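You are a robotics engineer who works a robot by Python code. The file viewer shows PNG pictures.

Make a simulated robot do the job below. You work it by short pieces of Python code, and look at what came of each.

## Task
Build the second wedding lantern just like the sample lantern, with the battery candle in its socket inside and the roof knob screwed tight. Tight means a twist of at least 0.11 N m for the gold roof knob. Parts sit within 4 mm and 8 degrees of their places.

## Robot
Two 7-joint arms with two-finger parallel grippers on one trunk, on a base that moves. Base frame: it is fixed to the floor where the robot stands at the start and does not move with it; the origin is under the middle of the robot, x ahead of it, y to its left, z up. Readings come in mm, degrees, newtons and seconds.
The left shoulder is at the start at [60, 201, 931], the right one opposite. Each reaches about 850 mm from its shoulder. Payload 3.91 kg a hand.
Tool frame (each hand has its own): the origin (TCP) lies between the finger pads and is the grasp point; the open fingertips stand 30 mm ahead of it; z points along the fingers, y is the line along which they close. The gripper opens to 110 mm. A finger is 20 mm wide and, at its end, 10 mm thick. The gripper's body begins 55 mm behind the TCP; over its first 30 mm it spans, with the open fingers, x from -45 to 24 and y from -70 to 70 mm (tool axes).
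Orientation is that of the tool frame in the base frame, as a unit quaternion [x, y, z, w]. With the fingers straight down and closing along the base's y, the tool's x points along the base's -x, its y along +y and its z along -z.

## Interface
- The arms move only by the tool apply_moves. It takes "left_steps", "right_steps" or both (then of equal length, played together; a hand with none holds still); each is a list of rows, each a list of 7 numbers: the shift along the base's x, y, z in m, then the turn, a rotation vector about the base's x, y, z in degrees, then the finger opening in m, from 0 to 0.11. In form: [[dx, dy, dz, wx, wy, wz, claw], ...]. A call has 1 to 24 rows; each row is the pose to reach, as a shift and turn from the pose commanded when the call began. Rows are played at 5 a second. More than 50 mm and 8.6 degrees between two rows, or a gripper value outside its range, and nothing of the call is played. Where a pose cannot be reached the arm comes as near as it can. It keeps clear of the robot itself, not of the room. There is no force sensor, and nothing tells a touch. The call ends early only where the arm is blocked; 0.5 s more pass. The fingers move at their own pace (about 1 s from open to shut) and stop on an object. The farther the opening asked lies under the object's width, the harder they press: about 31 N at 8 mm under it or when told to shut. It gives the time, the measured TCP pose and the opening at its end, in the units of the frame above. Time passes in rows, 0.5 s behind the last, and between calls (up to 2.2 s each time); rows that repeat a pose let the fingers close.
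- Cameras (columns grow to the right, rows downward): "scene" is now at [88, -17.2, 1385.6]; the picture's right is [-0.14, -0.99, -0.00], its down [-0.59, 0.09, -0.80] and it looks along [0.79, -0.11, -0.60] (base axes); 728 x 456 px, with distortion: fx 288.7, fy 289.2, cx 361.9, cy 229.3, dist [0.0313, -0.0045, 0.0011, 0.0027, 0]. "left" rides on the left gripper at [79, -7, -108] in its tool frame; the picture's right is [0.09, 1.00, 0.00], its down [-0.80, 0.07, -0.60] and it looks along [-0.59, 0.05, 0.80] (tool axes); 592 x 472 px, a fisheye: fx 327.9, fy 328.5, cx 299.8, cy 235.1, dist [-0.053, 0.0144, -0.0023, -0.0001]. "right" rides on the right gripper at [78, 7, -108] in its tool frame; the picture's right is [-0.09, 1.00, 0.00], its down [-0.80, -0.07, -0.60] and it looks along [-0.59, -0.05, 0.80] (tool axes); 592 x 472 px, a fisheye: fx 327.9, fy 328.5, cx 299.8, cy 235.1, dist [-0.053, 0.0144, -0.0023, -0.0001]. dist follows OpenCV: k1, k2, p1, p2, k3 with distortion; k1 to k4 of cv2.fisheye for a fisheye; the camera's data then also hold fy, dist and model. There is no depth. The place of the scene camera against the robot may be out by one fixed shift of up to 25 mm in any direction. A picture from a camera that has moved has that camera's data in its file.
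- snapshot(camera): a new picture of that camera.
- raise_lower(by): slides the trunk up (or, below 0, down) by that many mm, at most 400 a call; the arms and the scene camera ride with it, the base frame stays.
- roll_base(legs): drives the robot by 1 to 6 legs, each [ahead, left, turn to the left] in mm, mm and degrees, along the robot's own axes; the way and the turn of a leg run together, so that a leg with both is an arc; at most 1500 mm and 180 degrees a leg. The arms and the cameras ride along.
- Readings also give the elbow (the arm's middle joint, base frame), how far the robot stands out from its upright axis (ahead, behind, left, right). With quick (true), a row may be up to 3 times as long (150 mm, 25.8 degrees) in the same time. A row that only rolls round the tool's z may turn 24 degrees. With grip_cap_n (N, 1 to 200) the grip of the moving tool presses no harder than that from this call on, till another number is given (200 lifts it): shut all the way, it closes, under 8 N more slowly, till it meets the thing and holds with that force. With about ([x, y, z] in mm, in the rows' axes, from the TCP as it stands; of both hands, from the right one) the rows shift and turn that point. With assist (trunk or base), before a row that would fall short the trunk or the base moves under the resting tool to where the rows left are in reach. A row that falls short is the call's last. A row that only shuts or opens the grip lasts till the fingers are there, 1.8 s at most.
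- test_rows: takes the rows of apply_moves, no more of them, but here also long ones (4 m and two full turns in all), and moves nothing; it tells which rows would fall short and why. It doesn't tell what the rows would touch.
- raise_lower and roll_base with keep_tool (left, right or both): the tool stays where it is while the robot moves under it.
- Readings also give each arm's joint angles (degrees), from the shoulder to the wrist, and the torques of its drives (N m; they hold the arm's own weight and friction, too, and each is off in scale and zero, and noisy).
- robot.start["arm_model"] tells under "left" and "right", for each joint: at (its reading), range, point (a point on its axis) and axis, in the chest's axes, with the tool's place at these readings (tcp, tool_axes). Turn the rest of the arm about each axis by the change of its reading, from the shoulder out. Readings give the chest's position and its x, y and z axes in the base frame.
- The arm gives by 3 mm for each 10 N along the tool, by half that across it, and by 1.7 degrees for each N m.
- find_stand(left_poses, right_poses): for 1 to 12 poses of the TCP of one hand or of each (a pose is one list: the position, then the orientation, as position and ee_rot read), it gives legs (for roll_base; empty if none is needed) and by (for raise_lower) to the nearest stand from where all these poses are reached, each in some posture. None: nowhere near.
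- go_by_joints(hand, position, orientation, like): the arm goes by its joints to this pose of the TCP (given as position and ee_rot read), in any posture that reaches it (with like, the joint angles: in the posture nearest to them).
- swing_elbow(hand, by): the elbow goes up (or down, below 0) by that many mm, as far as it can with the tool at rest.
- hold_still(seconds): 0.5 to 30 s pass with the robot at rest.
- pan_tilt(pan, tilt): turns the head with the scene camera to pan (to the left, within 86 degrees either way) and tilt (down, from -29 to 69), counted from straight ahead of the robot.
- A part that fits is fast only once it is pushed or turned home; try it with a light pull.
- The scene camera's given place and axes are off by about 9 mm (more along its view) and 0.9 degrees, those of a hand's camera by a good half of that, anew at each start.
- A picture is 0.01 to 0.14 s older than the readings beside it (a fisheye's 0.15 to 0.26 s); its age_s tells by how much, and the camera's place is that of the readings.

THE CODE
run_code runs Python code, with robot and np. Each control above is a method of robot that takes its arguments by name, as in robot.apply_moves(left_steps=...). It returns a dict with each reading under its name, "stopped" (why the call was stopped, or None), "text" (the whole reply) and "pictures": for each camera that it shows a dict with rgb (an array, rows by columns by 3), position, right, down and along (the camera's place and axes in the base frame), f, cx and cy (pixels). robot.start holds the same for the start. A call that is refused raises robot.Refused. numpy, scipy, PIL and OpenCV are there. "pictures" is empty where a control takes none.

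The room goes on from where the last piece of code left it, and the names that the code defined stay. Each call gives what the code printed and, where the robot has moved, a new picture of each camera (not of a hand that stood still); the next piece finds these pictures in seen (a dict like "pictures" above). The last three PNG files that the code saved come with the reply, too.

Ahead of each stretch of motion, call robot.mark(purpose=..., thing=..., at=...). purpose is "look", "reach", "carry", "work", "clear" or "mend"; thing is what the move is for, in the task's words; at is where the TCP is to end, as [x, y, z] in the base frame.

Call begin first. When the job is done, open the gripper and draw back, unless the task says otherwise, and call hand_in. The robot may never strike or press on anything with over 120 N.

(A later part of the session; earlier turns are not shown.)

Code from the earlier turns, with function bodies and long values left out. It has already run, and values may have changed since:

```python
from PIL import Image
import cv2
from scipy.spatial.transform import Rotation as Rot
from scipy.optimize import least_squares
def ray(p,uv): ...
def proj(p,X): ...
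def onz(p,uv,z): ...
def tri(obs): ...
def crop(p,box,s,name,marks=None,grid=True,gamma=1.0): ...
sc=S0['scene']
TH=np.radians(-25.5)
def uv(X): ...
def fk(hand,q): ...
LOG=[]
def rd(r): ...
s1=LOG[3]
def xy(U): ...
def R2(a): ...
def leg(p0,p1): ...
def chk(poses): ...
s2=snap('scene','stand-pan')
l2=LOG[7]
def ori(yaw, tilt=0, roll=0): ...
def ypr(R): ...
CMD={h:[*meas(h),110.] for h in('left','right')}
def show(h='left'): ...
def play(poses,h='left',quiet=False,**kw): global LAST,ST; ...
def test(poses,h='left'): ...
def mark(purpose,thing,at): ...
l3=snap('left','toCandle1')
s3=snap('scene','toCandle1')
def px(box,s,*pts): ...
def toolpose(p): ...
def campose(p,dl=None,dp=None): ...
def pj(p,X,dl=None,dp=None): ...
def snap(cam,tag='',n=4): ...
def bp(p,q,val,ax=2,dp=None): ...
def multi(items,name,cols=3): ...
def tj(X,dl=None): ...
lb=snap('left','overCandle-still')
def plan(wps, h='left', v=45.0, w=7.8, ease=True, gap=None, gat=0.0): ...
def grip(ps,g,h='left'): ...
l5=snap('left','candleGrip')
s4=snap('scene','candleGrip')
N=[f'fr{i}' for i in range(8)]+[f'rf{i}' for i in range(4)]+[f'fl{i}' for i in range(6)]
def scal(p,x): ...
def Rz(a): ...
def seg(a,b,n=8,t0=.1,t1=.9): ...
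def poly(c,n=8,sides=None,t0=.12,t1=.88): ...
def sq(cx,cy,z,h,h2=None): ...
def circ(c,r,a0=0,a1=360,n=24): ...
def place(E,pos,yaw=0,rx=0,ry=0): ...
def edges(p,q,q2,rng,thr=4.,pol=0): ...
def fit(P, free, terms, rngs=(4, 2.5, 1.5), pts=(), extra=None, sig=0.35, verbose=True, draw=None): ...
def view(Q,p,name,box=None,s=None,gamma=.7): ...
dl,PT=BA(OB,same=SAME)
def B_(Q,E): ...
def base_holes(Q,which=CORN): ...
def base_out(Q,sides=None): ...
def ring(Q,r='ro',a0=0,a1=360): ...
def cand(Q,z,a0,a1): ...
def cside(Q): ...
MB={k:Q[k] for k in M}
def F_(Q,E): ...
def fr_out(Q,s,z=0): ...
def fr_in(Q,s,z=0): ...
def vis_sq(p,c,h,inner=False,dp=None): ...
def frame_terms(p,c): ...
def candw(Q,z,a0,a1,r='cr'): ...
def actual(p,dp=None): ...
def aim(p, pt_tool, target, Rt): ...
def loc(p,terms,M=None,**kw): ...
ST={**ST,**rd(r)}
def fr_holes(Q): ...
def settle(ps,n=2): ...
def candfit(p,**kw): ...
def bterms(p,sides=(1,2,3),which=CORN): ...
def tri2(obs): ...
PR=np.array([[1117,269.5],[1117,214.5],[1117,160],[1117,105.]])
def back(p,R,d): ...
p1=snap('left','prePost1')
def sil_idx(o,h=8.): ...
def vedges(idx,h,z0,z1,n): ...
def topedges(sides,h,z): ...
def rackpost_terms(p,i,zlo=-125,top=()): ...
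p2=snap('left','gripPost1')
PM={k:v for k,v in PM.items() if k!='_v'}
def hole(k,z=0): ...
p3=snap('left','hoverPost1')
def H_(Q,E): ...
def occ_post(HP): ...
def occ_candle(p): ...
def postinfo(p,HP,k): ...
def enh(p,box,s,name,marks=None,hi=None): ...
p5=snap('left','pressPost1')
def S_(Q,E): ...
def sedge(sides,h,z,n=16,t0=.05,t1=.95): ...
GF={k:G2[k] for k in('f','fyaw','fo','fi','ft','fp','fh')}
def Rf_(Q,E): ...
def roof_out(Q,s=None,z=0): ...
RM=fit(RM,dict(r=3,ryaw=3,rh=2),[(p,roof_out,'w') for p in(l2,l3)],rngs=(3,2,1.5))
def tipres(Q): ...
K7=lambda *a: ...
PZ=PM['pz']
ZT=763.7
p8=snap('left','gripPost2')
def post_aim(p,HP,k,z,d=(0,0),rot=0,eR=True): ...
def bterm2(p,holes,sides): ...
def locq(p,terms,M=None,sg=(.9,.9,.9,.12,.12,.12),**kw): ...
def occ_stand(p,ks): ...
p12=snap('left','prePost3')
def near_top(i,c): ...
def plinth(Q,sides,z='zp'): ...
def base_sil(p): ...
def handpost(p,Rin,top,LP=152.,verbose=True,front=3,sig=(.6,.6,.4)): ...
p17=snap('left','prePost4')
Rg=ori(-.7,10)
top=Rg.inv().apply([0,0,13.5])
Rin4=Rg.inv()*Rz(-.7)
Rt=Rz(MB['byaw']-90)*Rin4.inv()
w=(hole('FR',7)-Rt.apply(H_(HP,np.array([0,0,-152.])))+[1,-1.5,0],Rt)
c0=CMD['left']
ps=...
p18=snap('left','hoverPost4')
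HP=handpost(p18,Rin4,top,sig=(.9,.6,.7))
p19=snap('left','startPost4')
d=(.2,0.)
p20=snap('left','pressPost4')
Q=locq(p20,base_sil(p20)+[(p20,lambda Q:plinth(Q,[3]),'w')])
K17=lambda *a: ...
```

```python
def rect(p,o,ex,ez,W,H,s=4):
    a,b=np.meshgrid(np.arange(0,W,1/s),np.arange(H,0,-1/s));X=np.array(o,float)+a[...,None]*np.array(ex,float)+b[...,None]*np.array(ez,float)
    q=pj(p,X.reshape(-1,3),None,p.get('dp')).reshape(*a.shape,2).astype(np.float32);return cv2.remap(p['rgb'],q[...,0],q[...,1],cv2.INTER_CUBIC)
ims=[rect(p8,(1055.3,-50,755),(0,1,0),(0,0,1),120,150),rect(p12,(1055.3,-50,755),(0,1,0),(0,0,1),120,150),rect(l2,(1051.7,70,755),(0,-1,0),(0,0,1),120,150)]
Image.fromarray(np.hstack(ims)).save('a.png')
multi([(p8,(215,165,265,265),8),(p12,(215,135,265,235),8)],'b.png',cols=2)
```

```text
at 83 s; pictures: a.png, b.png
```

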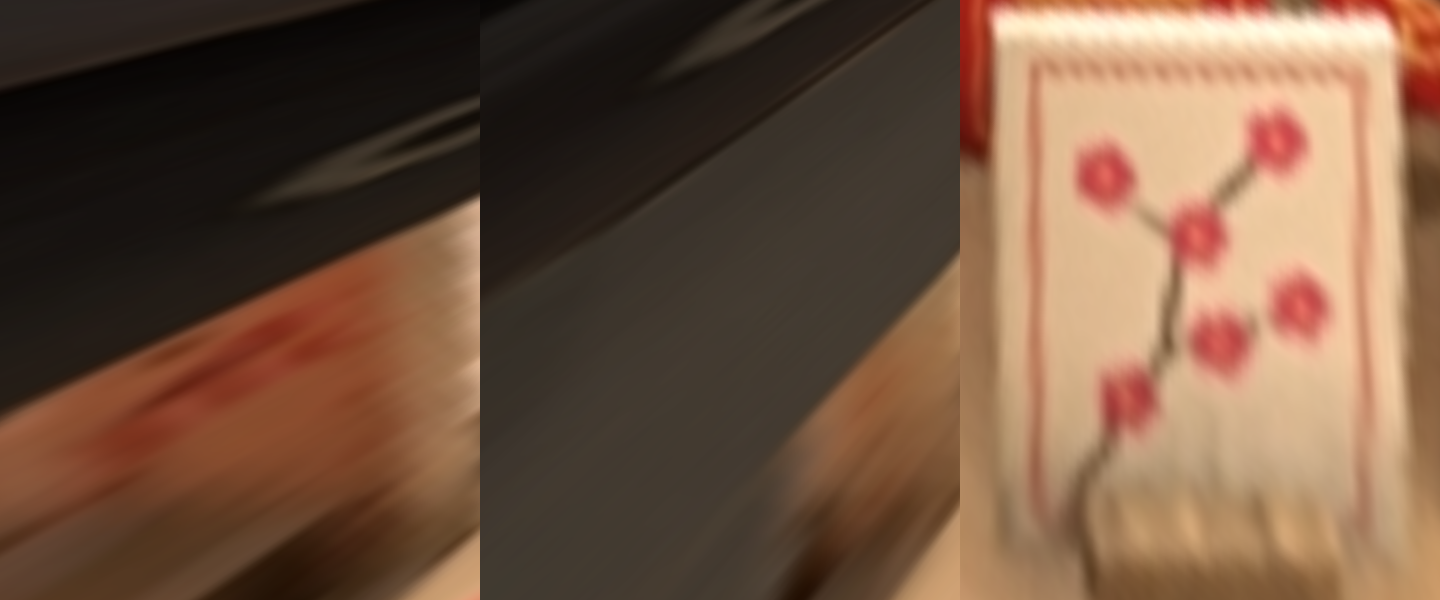

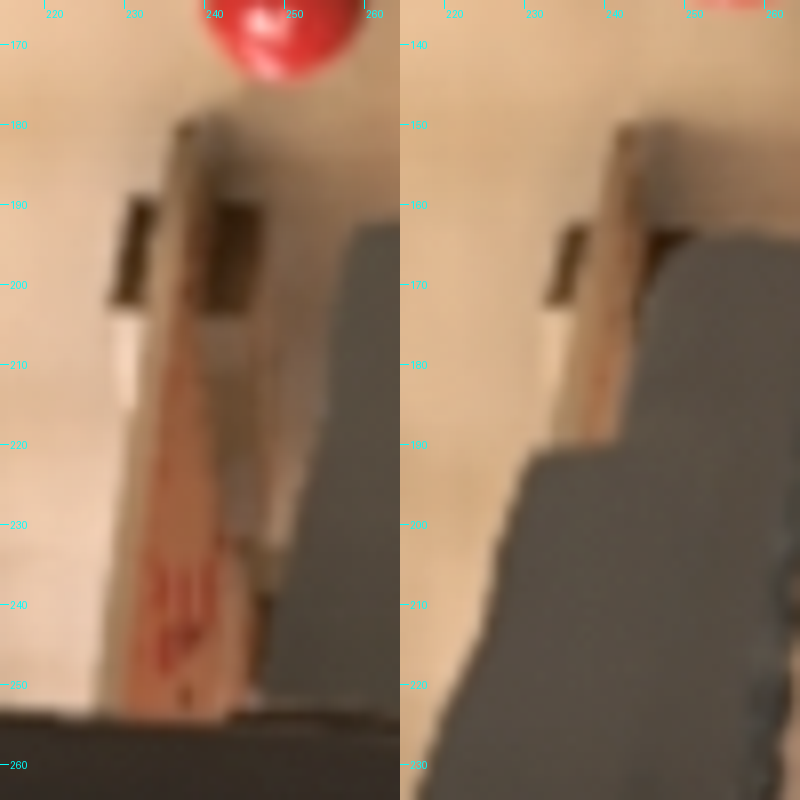

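```python
s5=snap('scene','post4')
N0=['fr0','fr1','fr2','fr3','rf0','rf1','rf2','rf3']
def W_(n):
    if n[:2]=='fr': i=int(n[2]);return F_(GF,np.array([(-78,78,0),(-78,-78,0),(78,-78,0),(78,78,0)][i],float))
    return PT[n]
def pnp(p,X,q):
    s=least_squares(lambda x:np.r_[((proj(scal(p,x),xy(np.array(X)))-q)/.3).ravel(),x[:3]/15,x[3:]/.8],np.zeros(6));print(uv(s.x[:3]),s.x[3:],np.std(s.fun));return scal(p,s.x)
tipsR=[np.r_[PR[i],PZ+30] for i in range(4)]
X=[W_(n) for n in N0]+tipsR+[hole('BR'),hole('FR'),hole('BL')]
s1c=pnp(s1,X,px((320,190),8,(768,985),(1162,1075),(1162,788),(815,718),(445,772),(561,674),(437,585),(311,682),(425,88),(528,103),(630,121),(738,140))+px((225,190),10,(1098,304),(1003,439),(885,265)))
X=[W_(n) for n in N0[:6]]+[W_('rf3')]+tipsR+[hole('BR'),hole('FR')]
scc=pnp(sc,X,px((210,150),5,(1063,632),(1339,686),(1333,515),(1094,474),(837,502),(917,447),(745,450),(823,64),(892,71),(964,82),(1036,90))+px((215,160),10,(1178,285),(1076,405)))
s2c=pnp(s5,[W_(n) if n[:2]=='fr' and int(n[2])<4 else PT[n] for n in N[:4]+N[8:]],Q_:=px((390,230),5,(443,588),(779,770),(832,477),(526,333),(204,317),(315,240),(214,133),(105,203),(600,86),(652,90),(696,97),(662,61),(630,29),(720,52)))
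multi([(sc,(240,35,340,85),8),(s1,(250,90,350,140),8),(s5,(340,0,440,50),8),(s4,(300,0,400,50),8)],'a.png',cols=2)
multi([(s3,(400,170,530,300),6),(s2,(480,60,660,250),4),(sc,(540,140,728,330),4),(LOG[[p['tag'] for p in LOG].index('candleGrip',LOG.index(l5)+1) if False else LOG.index(s4)] if False else s4,(390,260,470,340),8)],'b.png',cols=2)
```

```text
[ 13.38 -12.81  18.56] [ 0.   -0.23 -0.56] 0.9018503336974821
[  8.16 -11.98  10.83] [-0.2  -0.62 -0.54] 0.7617553260737683
[ 16.34 -10.41  12.16] [-0.31 -0.61 -0.49] 0.6501949804150342
at 83 s; pictures: a.png, b.png
```

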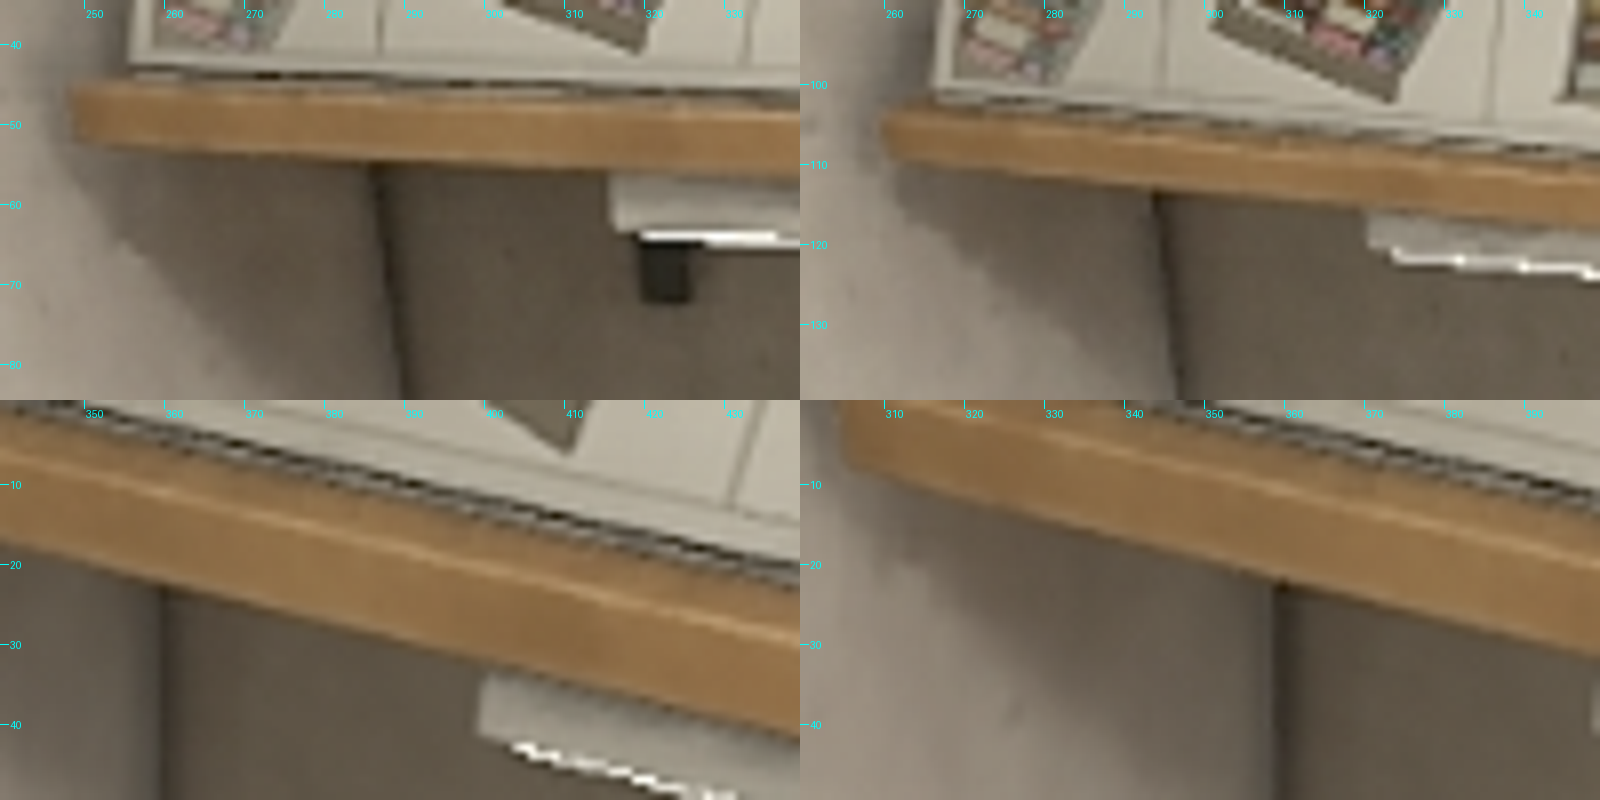

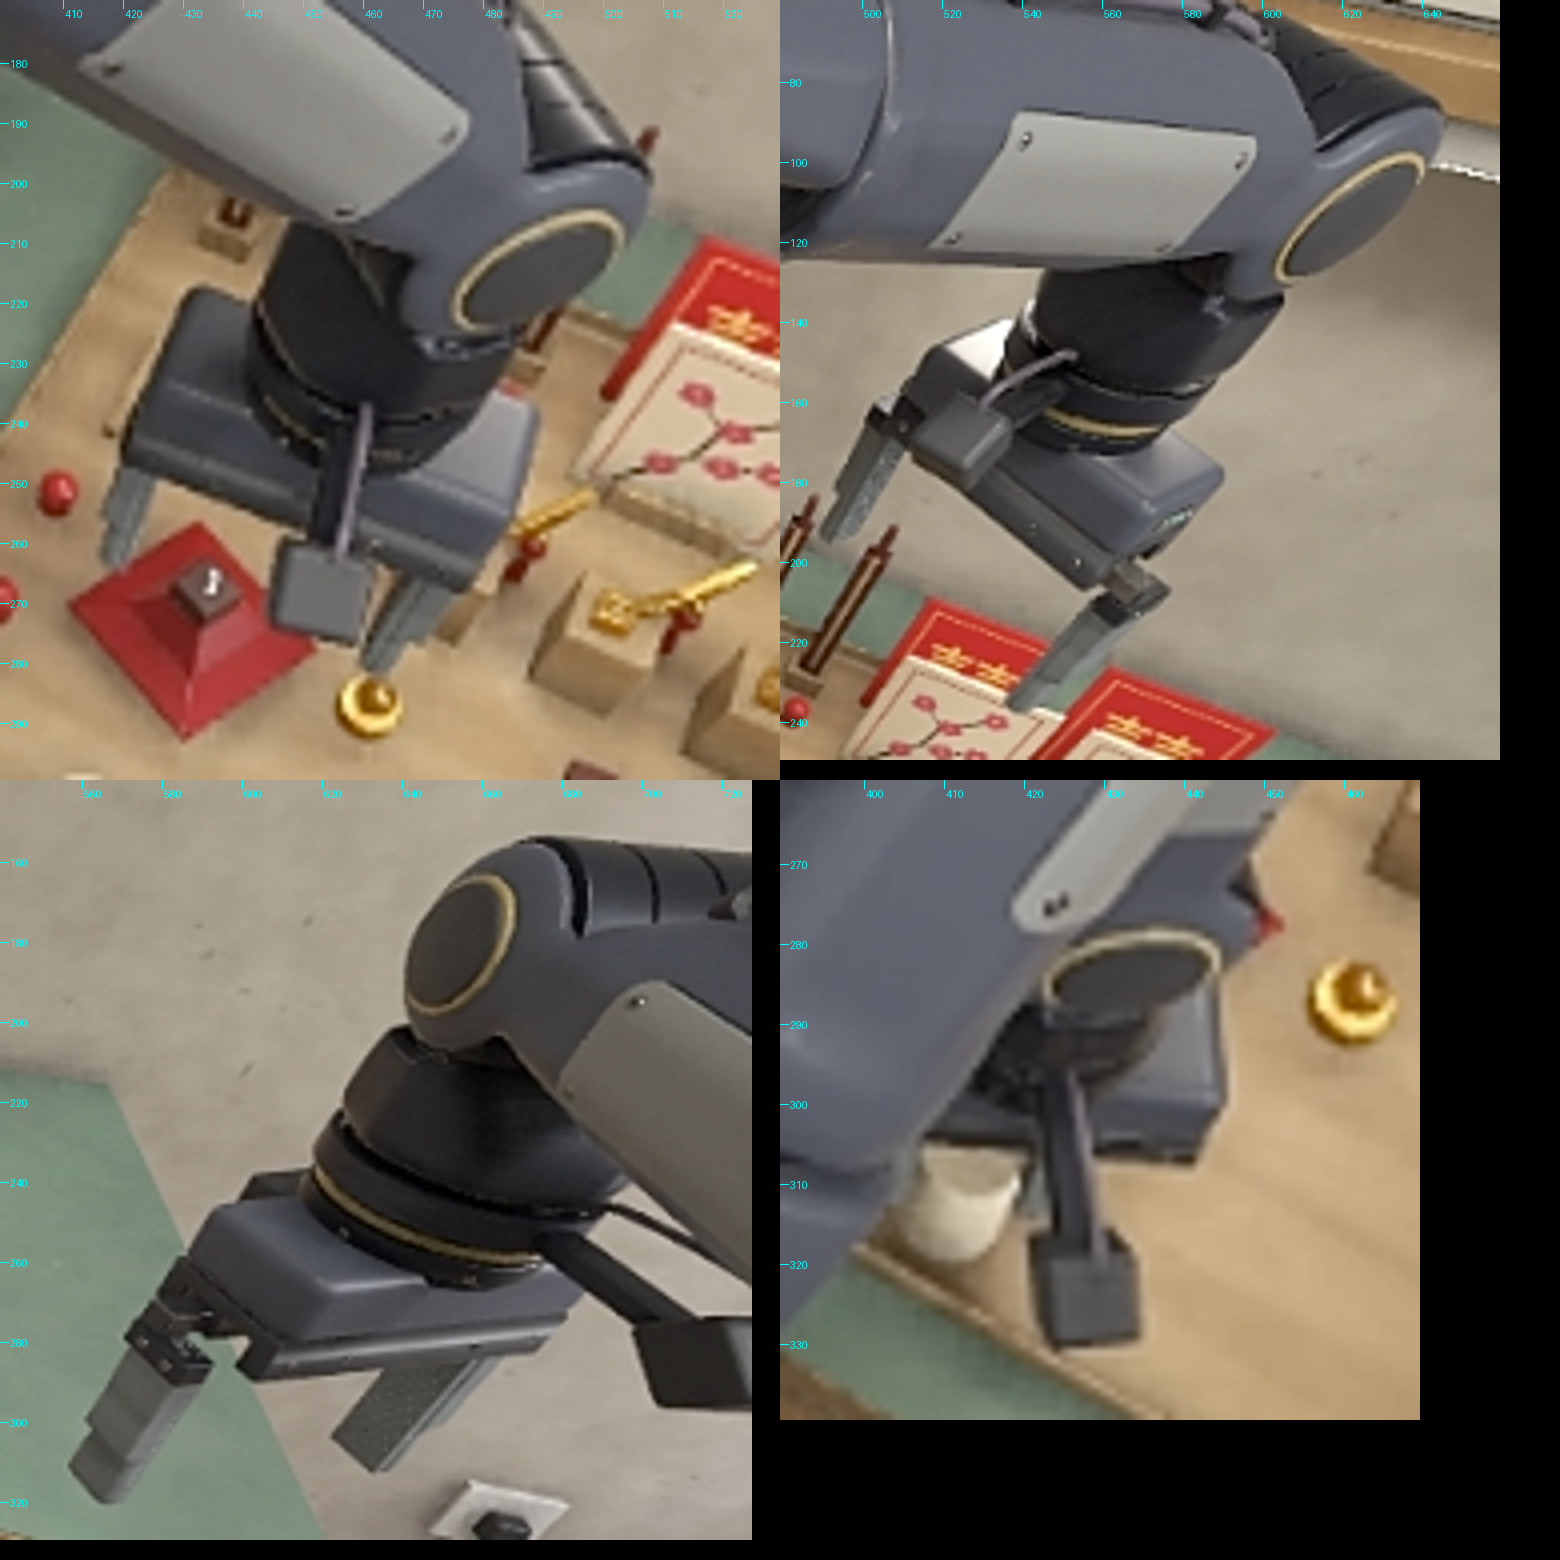

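```python
for n,o in dict(shelfFLbot=[(scc,(249,52)),(s1c,(260,109)),(s2c,(305,8))],lampLbot=[(scc,(316.5,63)),(s1c,(320.5,120.3)),(s2c,(399,41))],tubeLbot=[(scc,(320,64.7)),(s1c,(323.5,122)),(s2c,(403.5,43.5))]).items():
    X,e=tri(o);print(n,uv(X),e)
def cal2(p): 
    q=dict(p);q.update({k:s2c[k] for k in('position','right','down','along')});return q
# camera box corners seen from two hand poses (tool frame)
def tooltri(obs):
    A=np.zeros((3,3));b=np.zeros(3)
    for p,hp_,q in obs:
        t,R=actual(hp_);d=R.inv().apply(uv(ray(p,q)));o=R.inv().apply(uv(p['position'])-t);Mx=np.eye(3)-np.outer(d,d);A+=Mx;b+=Mx@o
    return np.linalg.solve(A,b)
S3=lambda x,y:px((400,170),6,(x,y))[0];S2=lambda x,y:px((480,60),4,(x-780,y))[0];S4=lambda x,y:px((390,260),8,(x-780,y-780))[0]
print('box centre',tooltri([(s2c,l3,S3(323,590)),(s2c,l2,S2(962,440)),(s2c,l5,S4(1087,1292))]))
t,R=actual(l3);c=t+R.apply([85,-10,-125]);D=np.linalg.norm(c-uv(s2c['position']));print('box width',np.linalg.norm(ray(s2c,S3(272,590))-ray(s2c,S3(372,600)))*D)
t,R=actual(l2);c=t+R.apply([0,0,-205]);print('wrist px',proj(s2c,xy(c)))
# wrist housing: overlay a cylinder on joint 6
def armpts(st,h='left'):
    tcp,Rt,pts=fk(h,st[h+'_joint angles']);A=np.array(st['chest axes']).T;return uv(pts@A.T+st['chest position']),uv(A@tcp+st['chest position'])
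P6,_=armpts(l2['rd']);print(P6)
ax=np.cross(P6[5]-P6[4],P6[6]-P6[5]);ax/=np.linalg.norm(ax);e1=np.array([0,0,1.]);e2=np.cross(ax,e1)
mk=[P6[5]+s*ax+r*(np.cos(a)*e1+np.sin(a)*e2) for s,r in((-50,35),(50,35)) for a in np.linspace(0,6.28,30)]
crop(s2,(400,0,680,200),5,'a.png',marks=proj(s2c,xy(np.r_[np.array(mk),P6[3:]])))
```

```text
shelfFLbot [1015.7  658.9 1302.4] [array([ 0.4, -0.2]), array([-0. ,  0.8]), array([-0.4, -1.2])]
lampLbot [1027.84  437.47 1280.18] [array([ 0. , -0.3]), array([-0. ,  0.7]), array([ 0.2, -0.9])]
tubeLbot [1032.68  428.89 1275.05] [array([-0.1, -0.2]), array([-0. ,  0.4]), array([ 0.3, -0.5])]
box centre [  85.23   -8.69 -127.76]
box width 24.929620850692377
wrist px [598.07  98.2 ]
[[ 483.9   217.16  950.44]
 [ 512.51  264.48 1101.54]
 [ 556.9   271.15 1192.5 ]
 [ 660.61  286.69 1404.6 ]
 [ 735.21  225.55 1378.82]
 [ 893.71   95.66 1324.04]
 [ 893.64   95.73 1254.04]]
at 83 s; pictures: a.png
```

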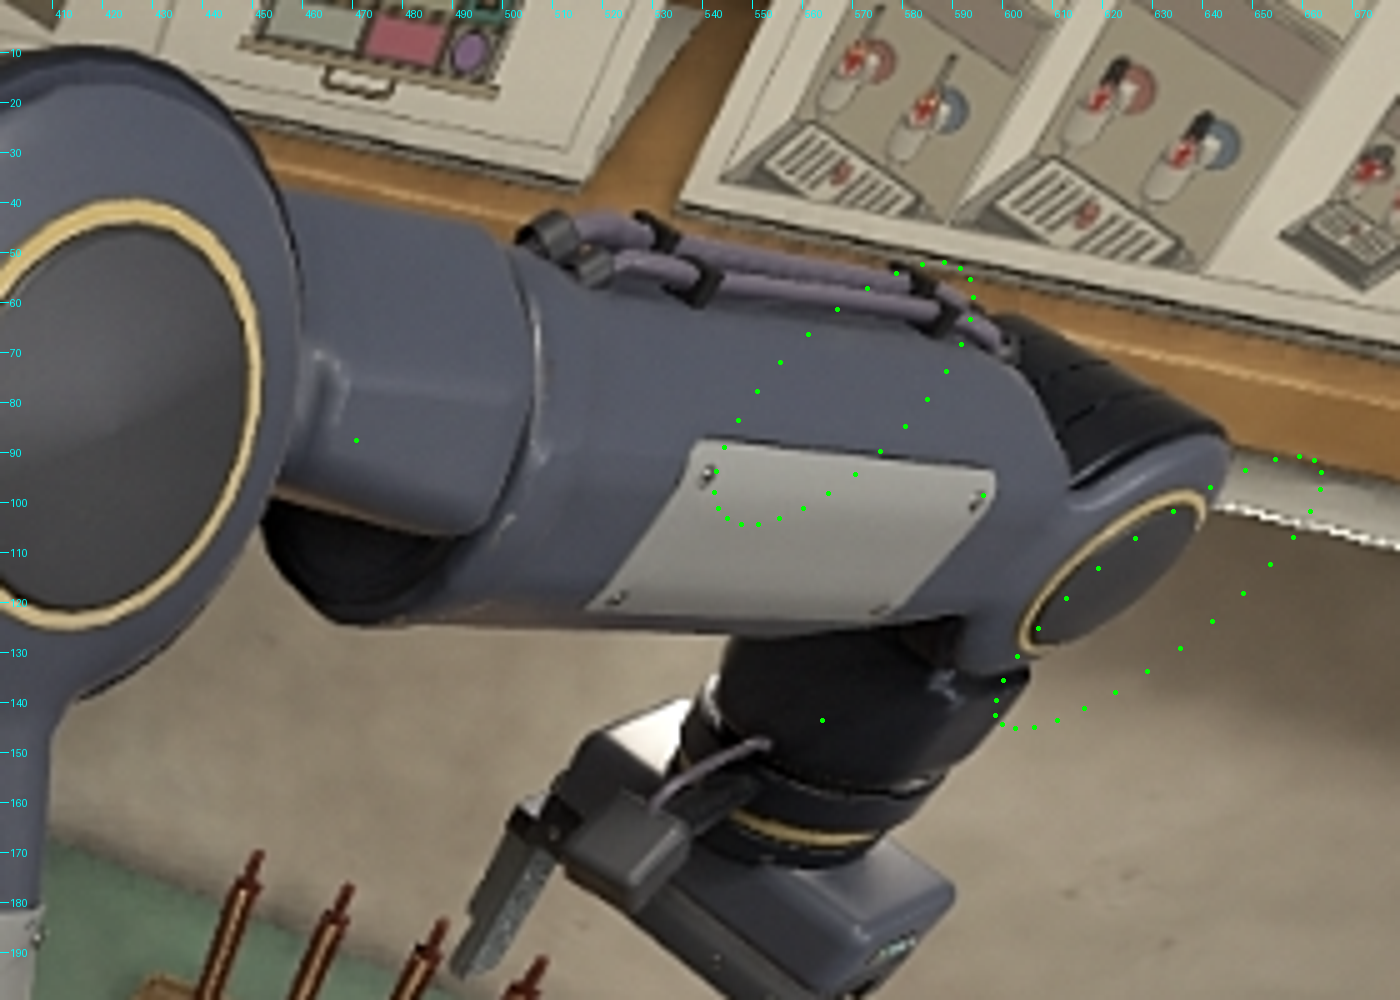

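```python
# panel frame: origin at the middle of the top edge, x = normal toward the back, y along the width, z up
def pbox(Q): 
    t,w_,h=Q['pt'],Q['pwid'],Q['ph'];return np.array([(x*t,y*w_,z) for z in(0,-h) for x,y in((-1,-1),(1,-1),(1,1),(-1,1))])
def box_sil(o,Q,n=12,zmin=None,skip=()):
    # silhouette edges of the panel seen from o (panel frame): list of vertex pairs
    t,w_,h=Q['pt'],Q['pwid'],Q['ph'];vis={'-y':o[1]<-w_,'+x':o[0]>t,'+y':o[1]>w_,'-x':o[0]<-t,'top':o[2]>0,'bot':o[2]<-h};S=['-y','+x','+y','-x'];E=[]
    for i in range(4):
        if vis[S[i]]!=vis['top']: E.append((i,(i+1)%4))
        if vis[S[i]]!=vis['bot']: E.append((4+i,4+(i+1)%4))
        if vis[S[i]]!=vis[S[i-1]]: E.append((i,4+i))
    return [e for e in E if e not in skip]
def pedges(Q,E,n=12,t0=.06,t1=.94):
    c=pbox(Q);return np.concatenate([seg(c[a],c[b],n if np.linalg.norm(c[a]-c[b])>20 else 1,*((t0,t1) if np.linalg.norm(c[a]-c[b])>20 else (.5,.5))) for a,b in E],1)
def PW_(Q,k,E): a=Q[k];return place(E,[a[0],a[1],Q['ptop']],a[2],0,a[3])
PN=dict(pt=1.7,pwid=50.5,ph=129.,ptop=893.,W1=np.array([1053.5,9,-.7,0]),W2=np.array([1052.5,-111,-.7,0]),R1=np.array([1114.5,8,-.7,0]),R2=np.array([1113.3,-112,-.7,0]))
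def rackpanel(p,k,use=None,**o):
    oc=campose(p,None,p.get('dp'))[0]-[PN[k][0],PN[k][1],PN['ptop']];E=box_sil(oc,PN);E=[e for e in E if not(e[0]>=4 and e[1]>=4)]
    if use: E=[e for e in E if e in use]
    return (p,lambda Q:PW_(Q,k,pedges(Q,E,t0=.05,t1=.8)),'w',o)
T=[rackpanel(p17,k) for k in('W1','W2','R1','R2')]+[rackpanel(l2,'W1'),rackpanel(l2,'W2'),rackpanel(lb,'W1'),rackpanel(l5,'W1'),rackpanel(p1,'R1'),rackpanel(p1,'W1'),rackpanel(p2,'R1'),rackpanel(l3,'W1')]
T+=[(p,lambda Q:PW_(Q,'R1',pedges(Q,[(1,2)],t0=.6,t1=.95)),'w') for p in(l2,lb,l5)]+[(p17,lambda Q,k=k:PW_(Q,k,pedges(Q,[(3,0)])),'w') for k in('W1','W2')]
T+=[(p17,lambda Q,k=k:PW_(Q,k,pedges(Q,[(7,4)],4,.02,.16)),'w') for k in('R1','R2')]
fr3=dict(pt=.4,pwid=1,ph=2,ptop=2,**{k:[3,3,1,1] for k in('W1','W2','R1','R2')});PNf=dict(PN)
PNf['dp:prePost4']=p17['dp'].copy();fr3['dp:prePost4']=[.8,.5,.8,.1,.1,.1]
PNf=fit(PNf,fr3,T,rngs=(4,2,1.5),extra=lambda Q:[(Q['ptop']-Q['ph']-ZT)/.4])
view(PNf,p17,'a.png',box=(0,0,280,170),s=5.5)
rs=LOG[8];print(rs['tag'],rs['cam'])
crop(rs,(330,0,592,140),5.5,'b.png',gamma=.7)
```

```text
pt 1.89 +- 0.06
   pwid 50.04 +- 0.1
   ph 126.67 +- 0.95
   ptop 892.36 +- 0.18
   W1 [1054.72   10.03    0.14    2.16] +- [0.23 0.13 0.15 0.16]
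   W2 [1053.34 -109.81   -1.72   -0.33] +- [0.29 0.45 0.19 0.21]
   R1 [1114.78    9.74   -0.79    1.21] +- [0.23 0.26 0.15 0.16]
   R2 [1113.83 -111.88    0.75    0.78] +- [0.34 0.46 0.17 0.18]
   dp:prePost4 [-0.97  1.38  1.01 -0.24  0.27  0.04] +- [0.34 0.26 0.37 0.08 0.09 0.08]
   n [37, 25, 37, 36, 37, 16, 25, 17, 19, 11, 7, 0, 0, 12, 12, 11, 8, 4, 4] med|r| px 0.316
stand right
at 83 s; pictures: a.png, b.png
```

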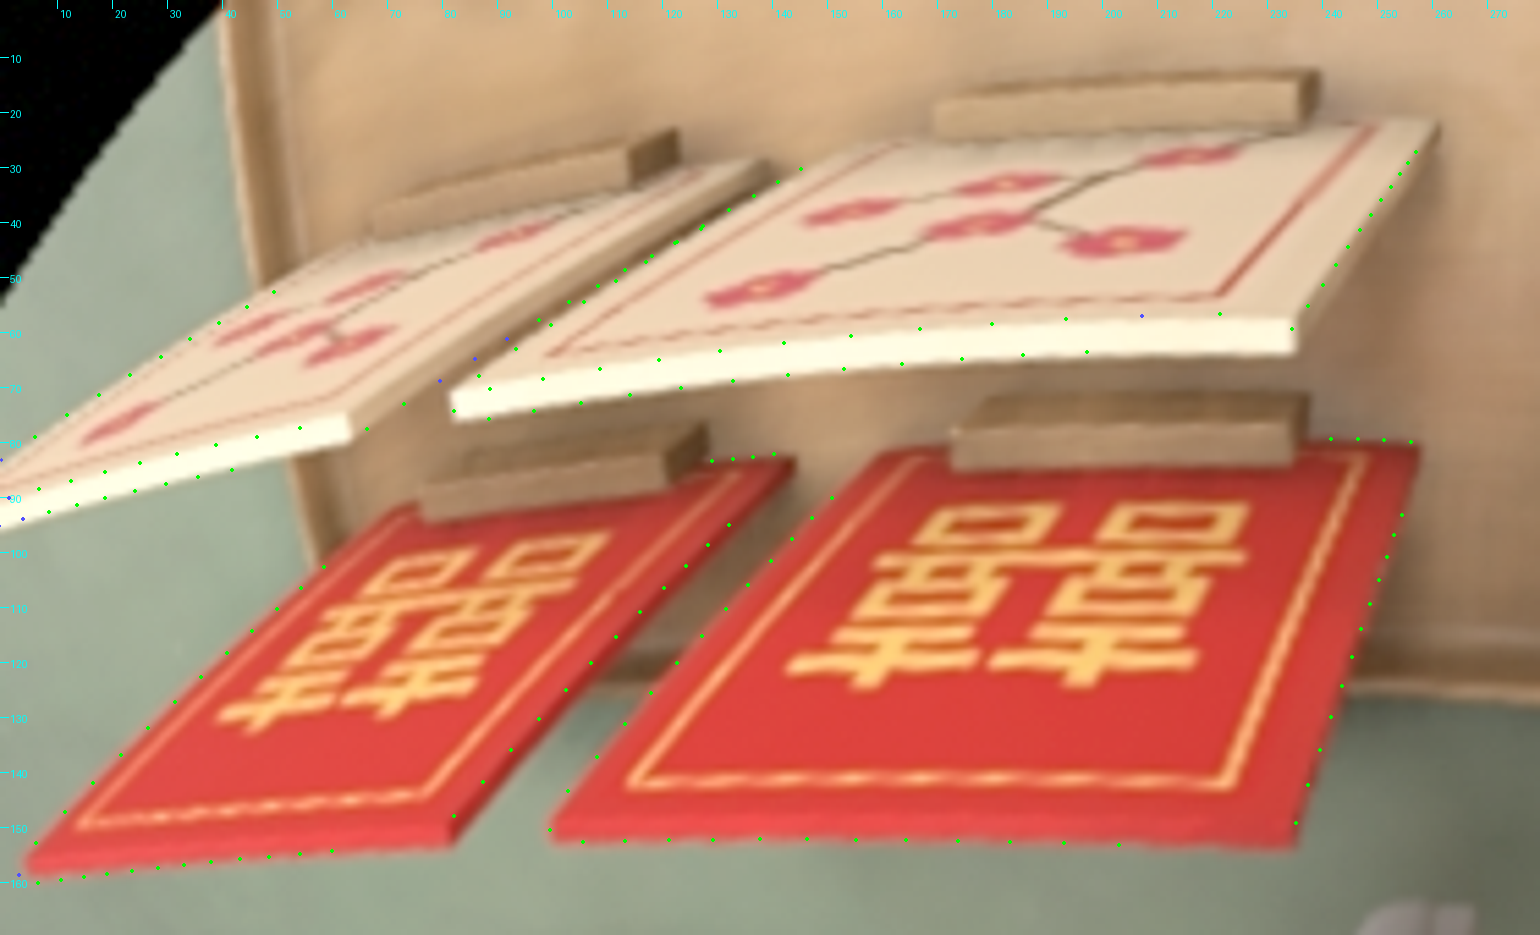

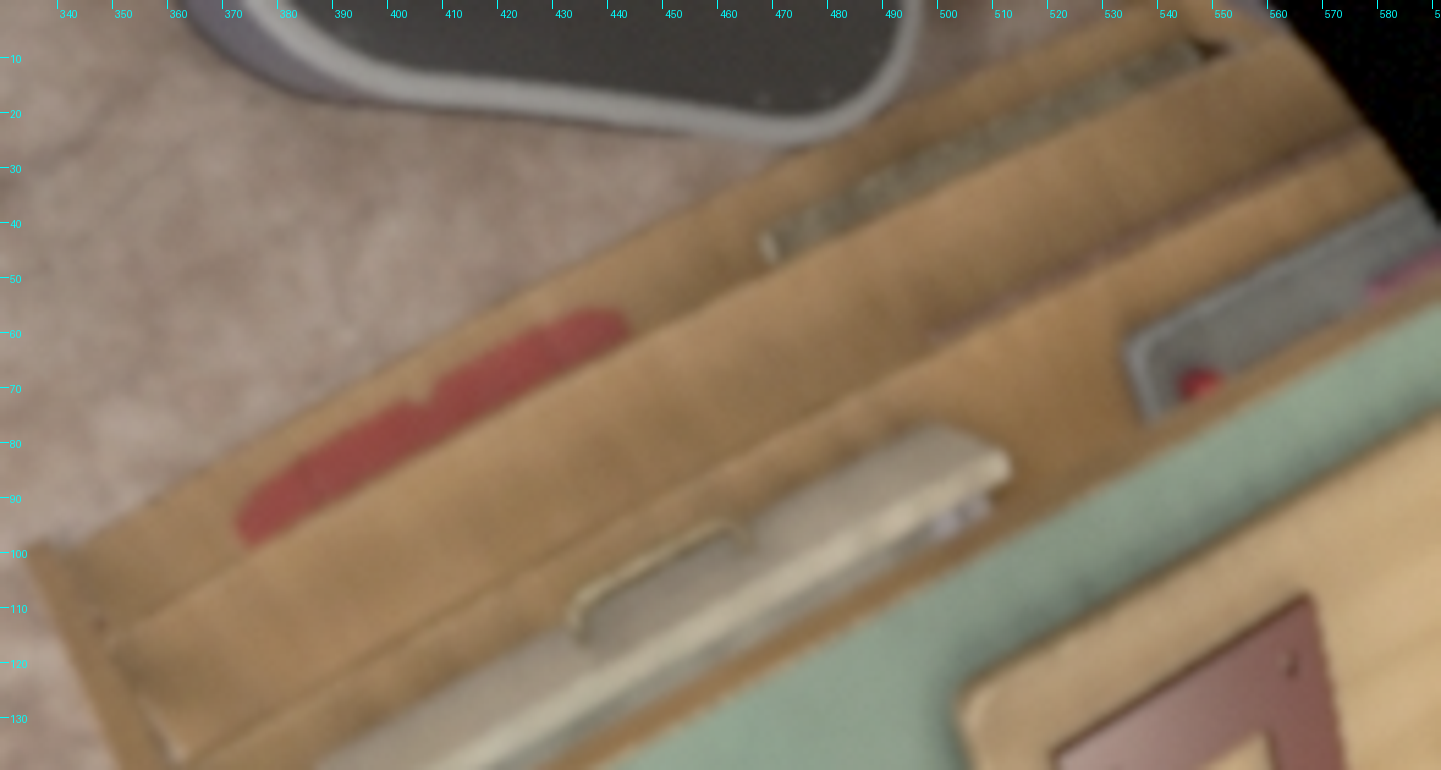

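```python
for k in PN: PN[k]=PNf[k]
PN['ph']=129.;PN['ptop']=892.7
E=px((330,0),5.5,(70,548),(400,352),(700,198),(900,95),(1100,15))
for z in (67,100): print(z,uv(onz(rs,E,z))[:,:2].round().tolist())
print('base corner',uv(onz(rs,px((330,0),5.5,(790,148),(850,132),(895,90)),222)))
print('table edge',bp(lb,[(245,2),(400,65),(500,160)],759,dp=lb['dp']),'robot corner in left cam',bp(lb,[(300,17),(325,27),(350,27),(380,17)],222,dp=lb['dp']))
cur=np.r_[uv(ST['robot x, y, heading'][:2]),ST['robot x, y, heading'][2]+25.5];print(cur)
def sh(p): return p[:2]+R2(p[2])@[58.7,201.8]
for tgt in ((366,130,-55),(366,130,-50)):
    chk([cur,tgt]);print(sh(np.array(tgt,float)))
print('cabinet',uv(onz(LOG[6],[(530,347),(640,440)],0)),uv(onz(LOG[6],[(562,288),(727,392)],500)))
```

```text
67 [[660.0, -433.0], [661.0, -154.0], [666.0, 118.0], [662.0, 329.0], [669.0, 566.0]]
100 [[652.0, -433.0], [653.0, -161.0], [658.0, 104.0], [654.0, 309.0], [661.0, 541.0]]
base corner [[623.25 133.32 222.  ]
 [631.12 183.63 222.  ]
 [618.53 234.54 222.  ]]
table edge [[665.49 111.54 759.  ]
 [649.   229.4  759.  ]
 [654.59 358.22 759.  ]] robot corner in left cam [[634.96 145.06 222.  ]
 [627.25 205.65 222.  ]
 [595.72 253.16 222.  ]
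 [532.69 296.68 222.  ]]
[358.18 124.76 -31.1 ]
[[ 358.18  124.76  -31.1    29.68   30.05   30.19  895.59   96.04]
 [ 358.86  125.42  -33.49   33.06   33.06   27.4   894.6    74.32]
 [ 359.56  126.06  -35.88   37.09   35.47   24.75  892.71   52.66]
 [ 360.29  126.67  -38.27   41.75   37.29   22.41  889.91   31.1 ]
 [ 361.04  127.24  -40.66   46.99   38.5    20.4   886.22    9.67]
 [ 361.82  127.79  -43.05   52.35   39.11   18.52  881.63  -11.58]
 [ 362.62  128.3   -45.44   56.89   39.12   17.    876.17  -32.63]
 [ 363.43  128.78  -47.83   60.56   38.51   15.77  869.83  -53.43]
 [ 364.27  129.22  -50.22   63.37   37.3    14.72  862.63  -73.94]
 [ 365.13  129.63  -52.61   65.31   35.49   14.03  854.58  -94.14]
 [ 366.    130.    -55.     66.38   33.08   13.62  845.69 -113.98]]
[564.97 197.66]
[[358.18 124.76 -31.1   29.68  30.05  30.19 895.59  96.04]
 [358.88 125.39 -32.99  32.33  32.56  27.81 895.05  78.97]
 [359.6  126.01 -34.88  35.41  34.69  25.46 893.95  61.92]
 [360.34 126.6  -36.77  38.91  36.45  23.38 892.28  44.92]
 [361.1  127.16 -38.66  42.8   37.82  21.36 890.06  27.99]
 [361.88 127.7  -40.55  47.07  38.81  19.6  887.28  11.14]
 [362.67 128.21 -42.44  51.45  39.41  17.91 883.94  -5.61]
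 [363.48 128.7  -44.33  55.33  39.63  16.48 880.05 -22.25]
 [364.3  129.16 -46.22  58.66  39.46  15.12 875.62 -38.74]
 [365.15 129.6  -48.11  61.45  38.91  14.03 870.64 -55.08]
 [366.   130.   -50.    63.68  37.97  13.   865.13 -71.25]]
[558.32 214.75]
cabinet [[  545.97 -1283.71     0.  ]
 [   34.97 -1217.71     0.  ]] [[  558.4  -1266.51   500.  ]
 [   23.   -1203.05   500.  ]]
at 83 s; pictures: none, as the robot has not moved
```

```python
for p in LOG:
    if p['cam']=='left': toolpose(p)
w=post_aim(p18,HP,'FR',-23,d,rot=-90)
mark('clear','corner post',back(w[0],w[1],100))
play([(*w,0.),(*w,32.)],quiet=True)
play(plan([(back(w[0],w[1],60),w[1]),(back(w[0],w[1],100),ori(-80,16))]))
tgt=(357,140,-56);chk([cur,tgt]);lg=[round(float(x),1) for x in leg(cur,tgt)];print(lg)
def basepose(): return np.r_[uv(ST['robot x, y, heading'][:2]),ST['robot x, y, heading'][2]-np.degrees(TH)]
b0=basepose()
mark('reach','white panel',(1105,190,1005))
r=robot.roll_base(legs=[lg]);ST={**ST,**rd(r)};b1=basepose();print(b0,b1,r['stopped'])
for h in CMD:
    p_,R_,g_=CMD[h];CMD[h]=[np.r_[b1[:2]+R2(b1[2]-b0[2])@(p_[:2]-b0[:2]),p_[2]],Rz(b1[2]-b0[2])*R_,g_]
show()
q1=snap('left','stand2')
```

```text
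t=86.1 tcp [1027.69  476.22 1006.8 ] ypr [-79.81  15.8   -0.34] gap 32.3 | meas-cmd [-1.81  0.    1.01] [0.14 0.37 0.19]
   q [65.9, 38.3, 21.7, 53.8, -10.6, 77.3, -99.3] tq [-2.53, -18.01, 3.07, -4.91, 0.24, -0.01, 0.02] elbow [ 725.99  449.76 1283.2 ] chest z 1102.0 stopped None
[[ 358.18  124.76  -31.1    29.68   30.05   30.19  895.59   96.04]
 [ 357.77  126.24  -33.59   31.87   31.8    28.42  893.42   74.2 ]
 [ 357.42  127.74  -36.08   34.74   32.91   26.74  890.31   52.48]
 [ 357.13  129.25  -38.57   38.28   33.37   25.42  886.25   30.91]
 [ 356.91  130.78  -41.06   42.46   33.18   24.28  881.26    9.54]
 [ 356.76  132.31  -43.55   46.54   32.34   23.41  875.34  -11.59]
 [ 356.67  133.85  -46.04   49.72   30.85   22.83  868.51  -32.44]
 [ 356.66  135.39  -48.53   51.97   28.71   22.42  860.79  -52.98]
 [ 356.7   136.93  -51.02   53.29   25.94   22.38  852.18  -73.17]
 [ 356.82  138.47  -53.51   53.69   22.53   22.44  842.69  -92.96]
 [ 357.    140.    -56.     53.16   18.49   22.87  832.36 -112.32]]
[-11.5, 10.3, -24.9]
[358.23 124.66 -31.1 ] [354.03 139.28 -56.1 ] None
t=87.8 tcp [1113.32  178.93 1005.8 ] ypr [-104.72   15.85   -0.26] gap 32.3 | meas-cmd [2.34 4.72 0.01] [0.21 0.21 0.28]
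   q [66.0, 38.2, 21.7, 53.9, -10.6, 77.3, -99.4] tq [-2.71, -18.42, 3.1, -5.19, 0.33, 0.07, 0.0] elbow [ 831.01  280.93 1283.3 ] chest z 1100.8 stopped None
at 88 s; pictures: scene, right, left
```

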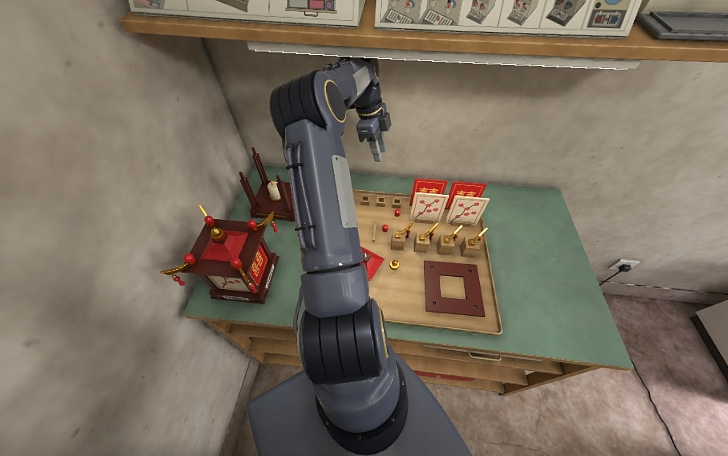

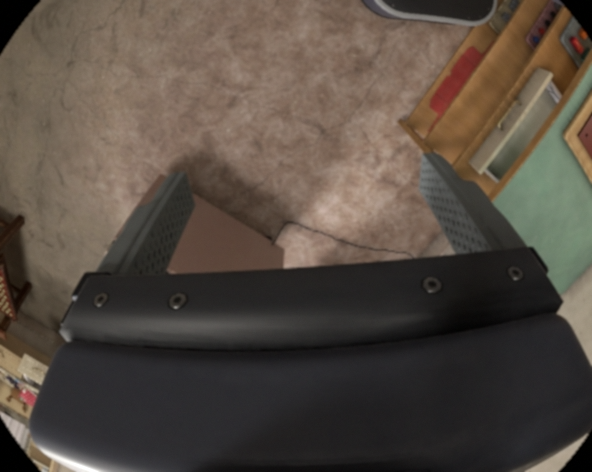

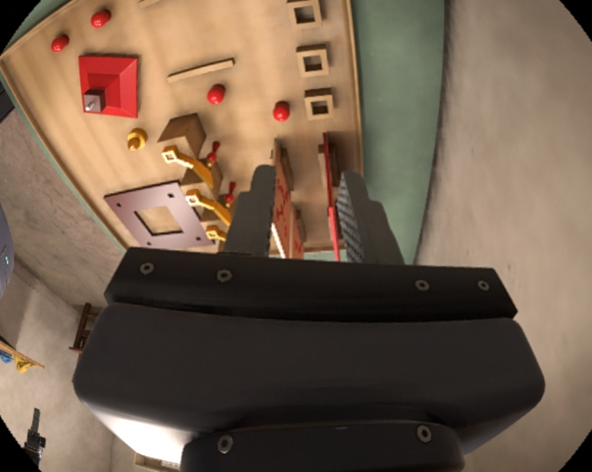

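```python
crop(q1,(255,120,360,265),8,'a.png',gamma=.7)
RM=fit(RM,dict(r=3,ryaw=3,rh=2),[(p,roof_out,'w') for p in(l2,l3)]+[(p12,lambda Q:roof_out(Q,[0,1,3]),'w',dict(rng=1.5))],rngs=(2,1.5));RM.pop('_v')
WM={**PM,**GF,**RM,**PN}
def holders(Q,ks): return np.concatenate([place(poly(sq(0,0,0,Q['hi']),4,t0=.25,t1=.75),np.r_[Q['H0']+Q['Hd']*i,Q['Hz']],-.7) for i in ks],1)
Hm=fit(dict(H0=np.array([1116.5,269.]),Hd=np.array([-.7,-55.]),Hz=781.5,hi=8.6),dict(H0=2,Hd=.5,Hz=2,hi=1),[(p3,lambda Q:holders(Q,[0]),'w'),(p5,lambda Q:holders(Q,[0]),'w'),(p12,lambda Q:holders(Q,[1]),'w'),(p17,lambda Q:holders(Q,[0,1,2]),'w')],rngs=(2.5,1.5));Hm.pop('_v');WM.update(Hm)
q1['dp']=np.zeros(6)
E=np.r_[fr_out(WM,[0,1,2,3])[0],roof_out(WM)[0],holders(WM,[1,2,3])[0]]
crop(q1,(40,0,360,260),4.5,'b.png',marks=pj(q1,E))
```

```text
r [869.1  192.92 772.17] +- [0.08 0.08 0.15]
   ryaw -25.9 +- 0.15
   rh 42.88 +- 0.06
   n [40, 40, 30] med|r| px 0.154
   H0 [1116.34  268.74] +- [0.12 0.09]
   Hd [ -1.21 -55.02] +- [0.1  0.08]
   Hz 782.85 +- 0.11
   hi 8.77 +- 0.04
   n [16, 16, 16, 48] med|r| px 0.141
at 88 s; pictures: a.png, b.png
```

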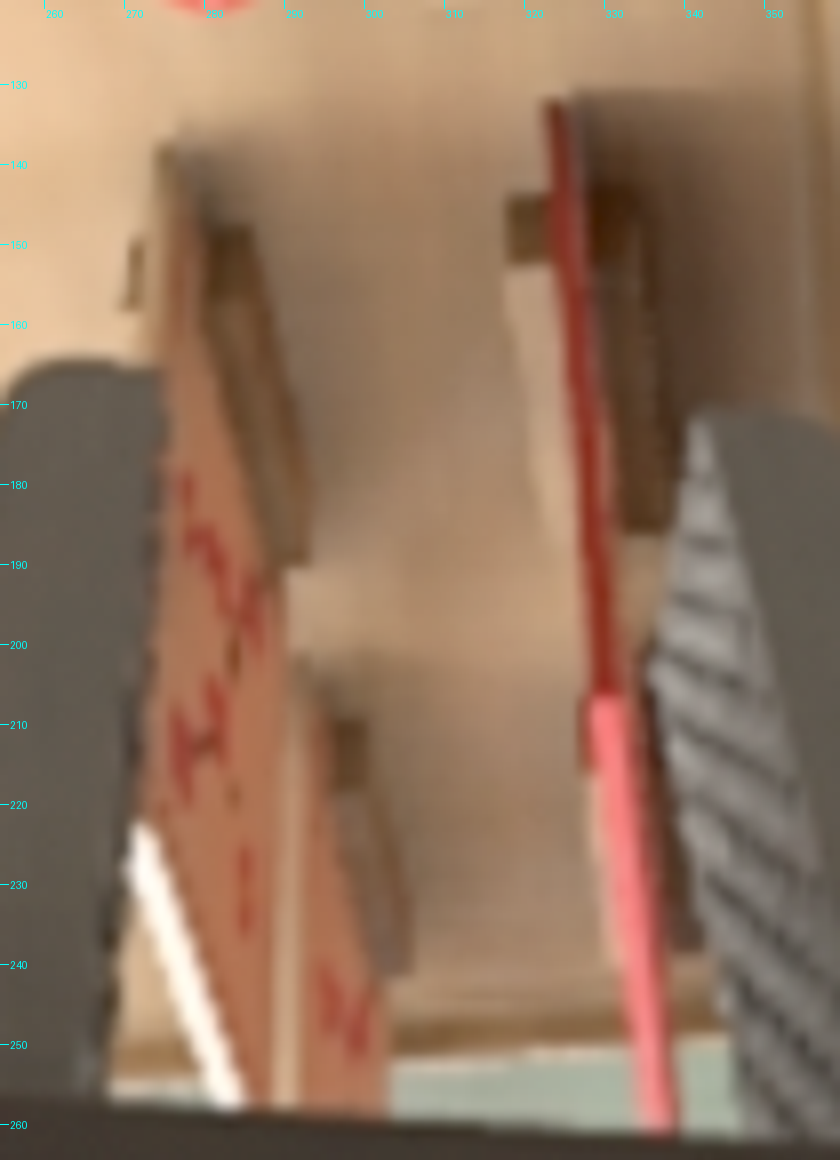

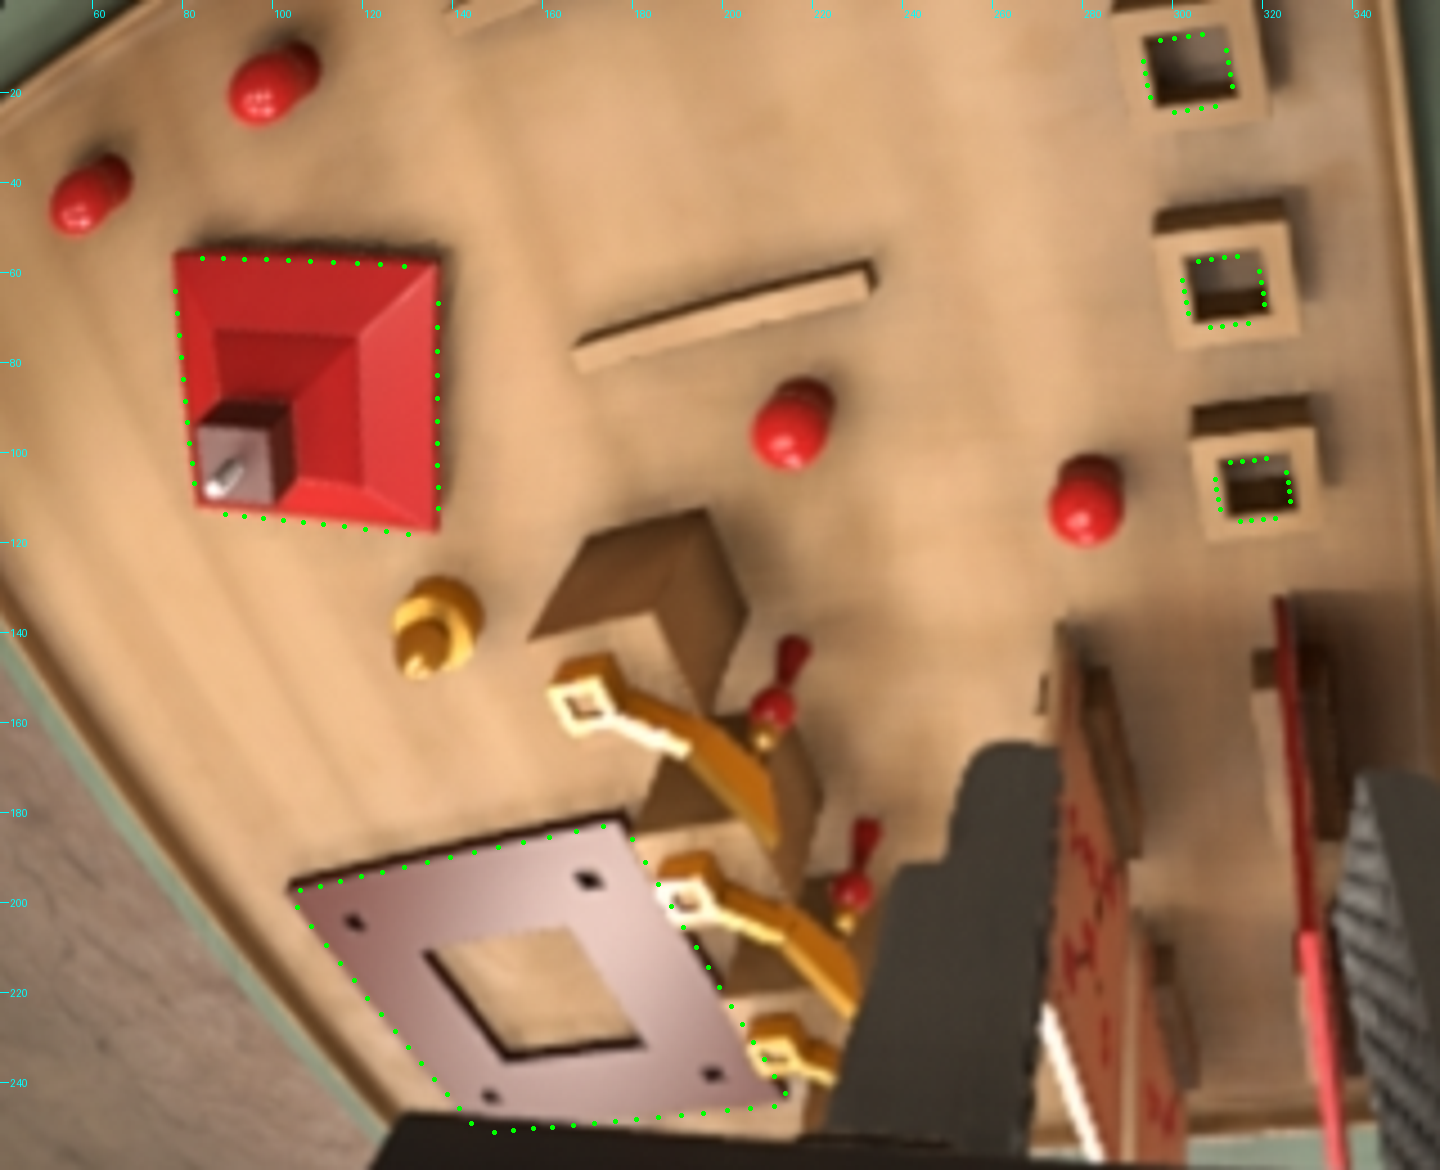

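```python
Q=locq(q1,[(q1,lambda Q:fr_out(Q,[3]),'w'),(q1,lambda Q:fr_in(Q,[1,2]),'w'),(q1,lambda Q:roof_out(Q,[0,1,3]),'w'),(q1,lambda Q:holders(Q,[1,2,3]),'w')],M=WM,sg=(2,2,2,.15,.15,.15))
Qp=fit(WM,dict(W1=[1.5,1,.7,1.5]),[(q1,lambda Q:PW_(Q,'W1',pedges(Q,[(1,2),(3,0)],t0=.05,t1=.95)),'w',dict(nomask=1)),(q1,lambda Q:PW_(Q,'W1',pedges(Q,[(7,3)],6,.02,.25)),'w',dict(nomask=1))],rngs=(3,1.5))
a=Qp['W1'];Rw=Rot.from_euler('ZYX',[a[2],a[3],0],degrees=True);o_=np.r_[a[:2],892.7]
ims=[rect(q1,o_+Rw.apply([1.8,-60,-140]),Rw.apply([0,1,0]),Rw.apply([0,0,1]),120,150),rect(l2,(1051.7,70,753),(0,-1,0),(0,0,1),120,150)]
Image.fromarray(np.hstack(ims)).save('a.png')
FL=np.array([[17.8,-90.5],[-5,-76.5],[-24.8,-66.5],[0,-50.5],[23,-36],[-20,-27]])
def fl(sg): return pj(q1,o_+Rw.apply(np.c_[np.full(6,1.8),sg*FL[:,0],FL[:,1]]),None,q1['dp'])
multi([(q1,(262,160,302,250),11,fl(-1)),(q1,(262,160,302,250),11,fl(1))],'b.png',cols=2)
```

```text
dp [-1.27 -2.46 -1.08  0.1  -0.02  0.11] n [12, 16, 30, 47] actual [1112.86  178.24 1005.85] [-104.73   15.65   -0.24] -cmd [1.88 4.04 0.06]
   W1 [1054.78   10.1    -0.65    0.84] +- [0.15 0.99 0.38 0.25]
   n [16, 6] med|r| px 0.3
at 88 s; pictures: a.png, b.png
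```

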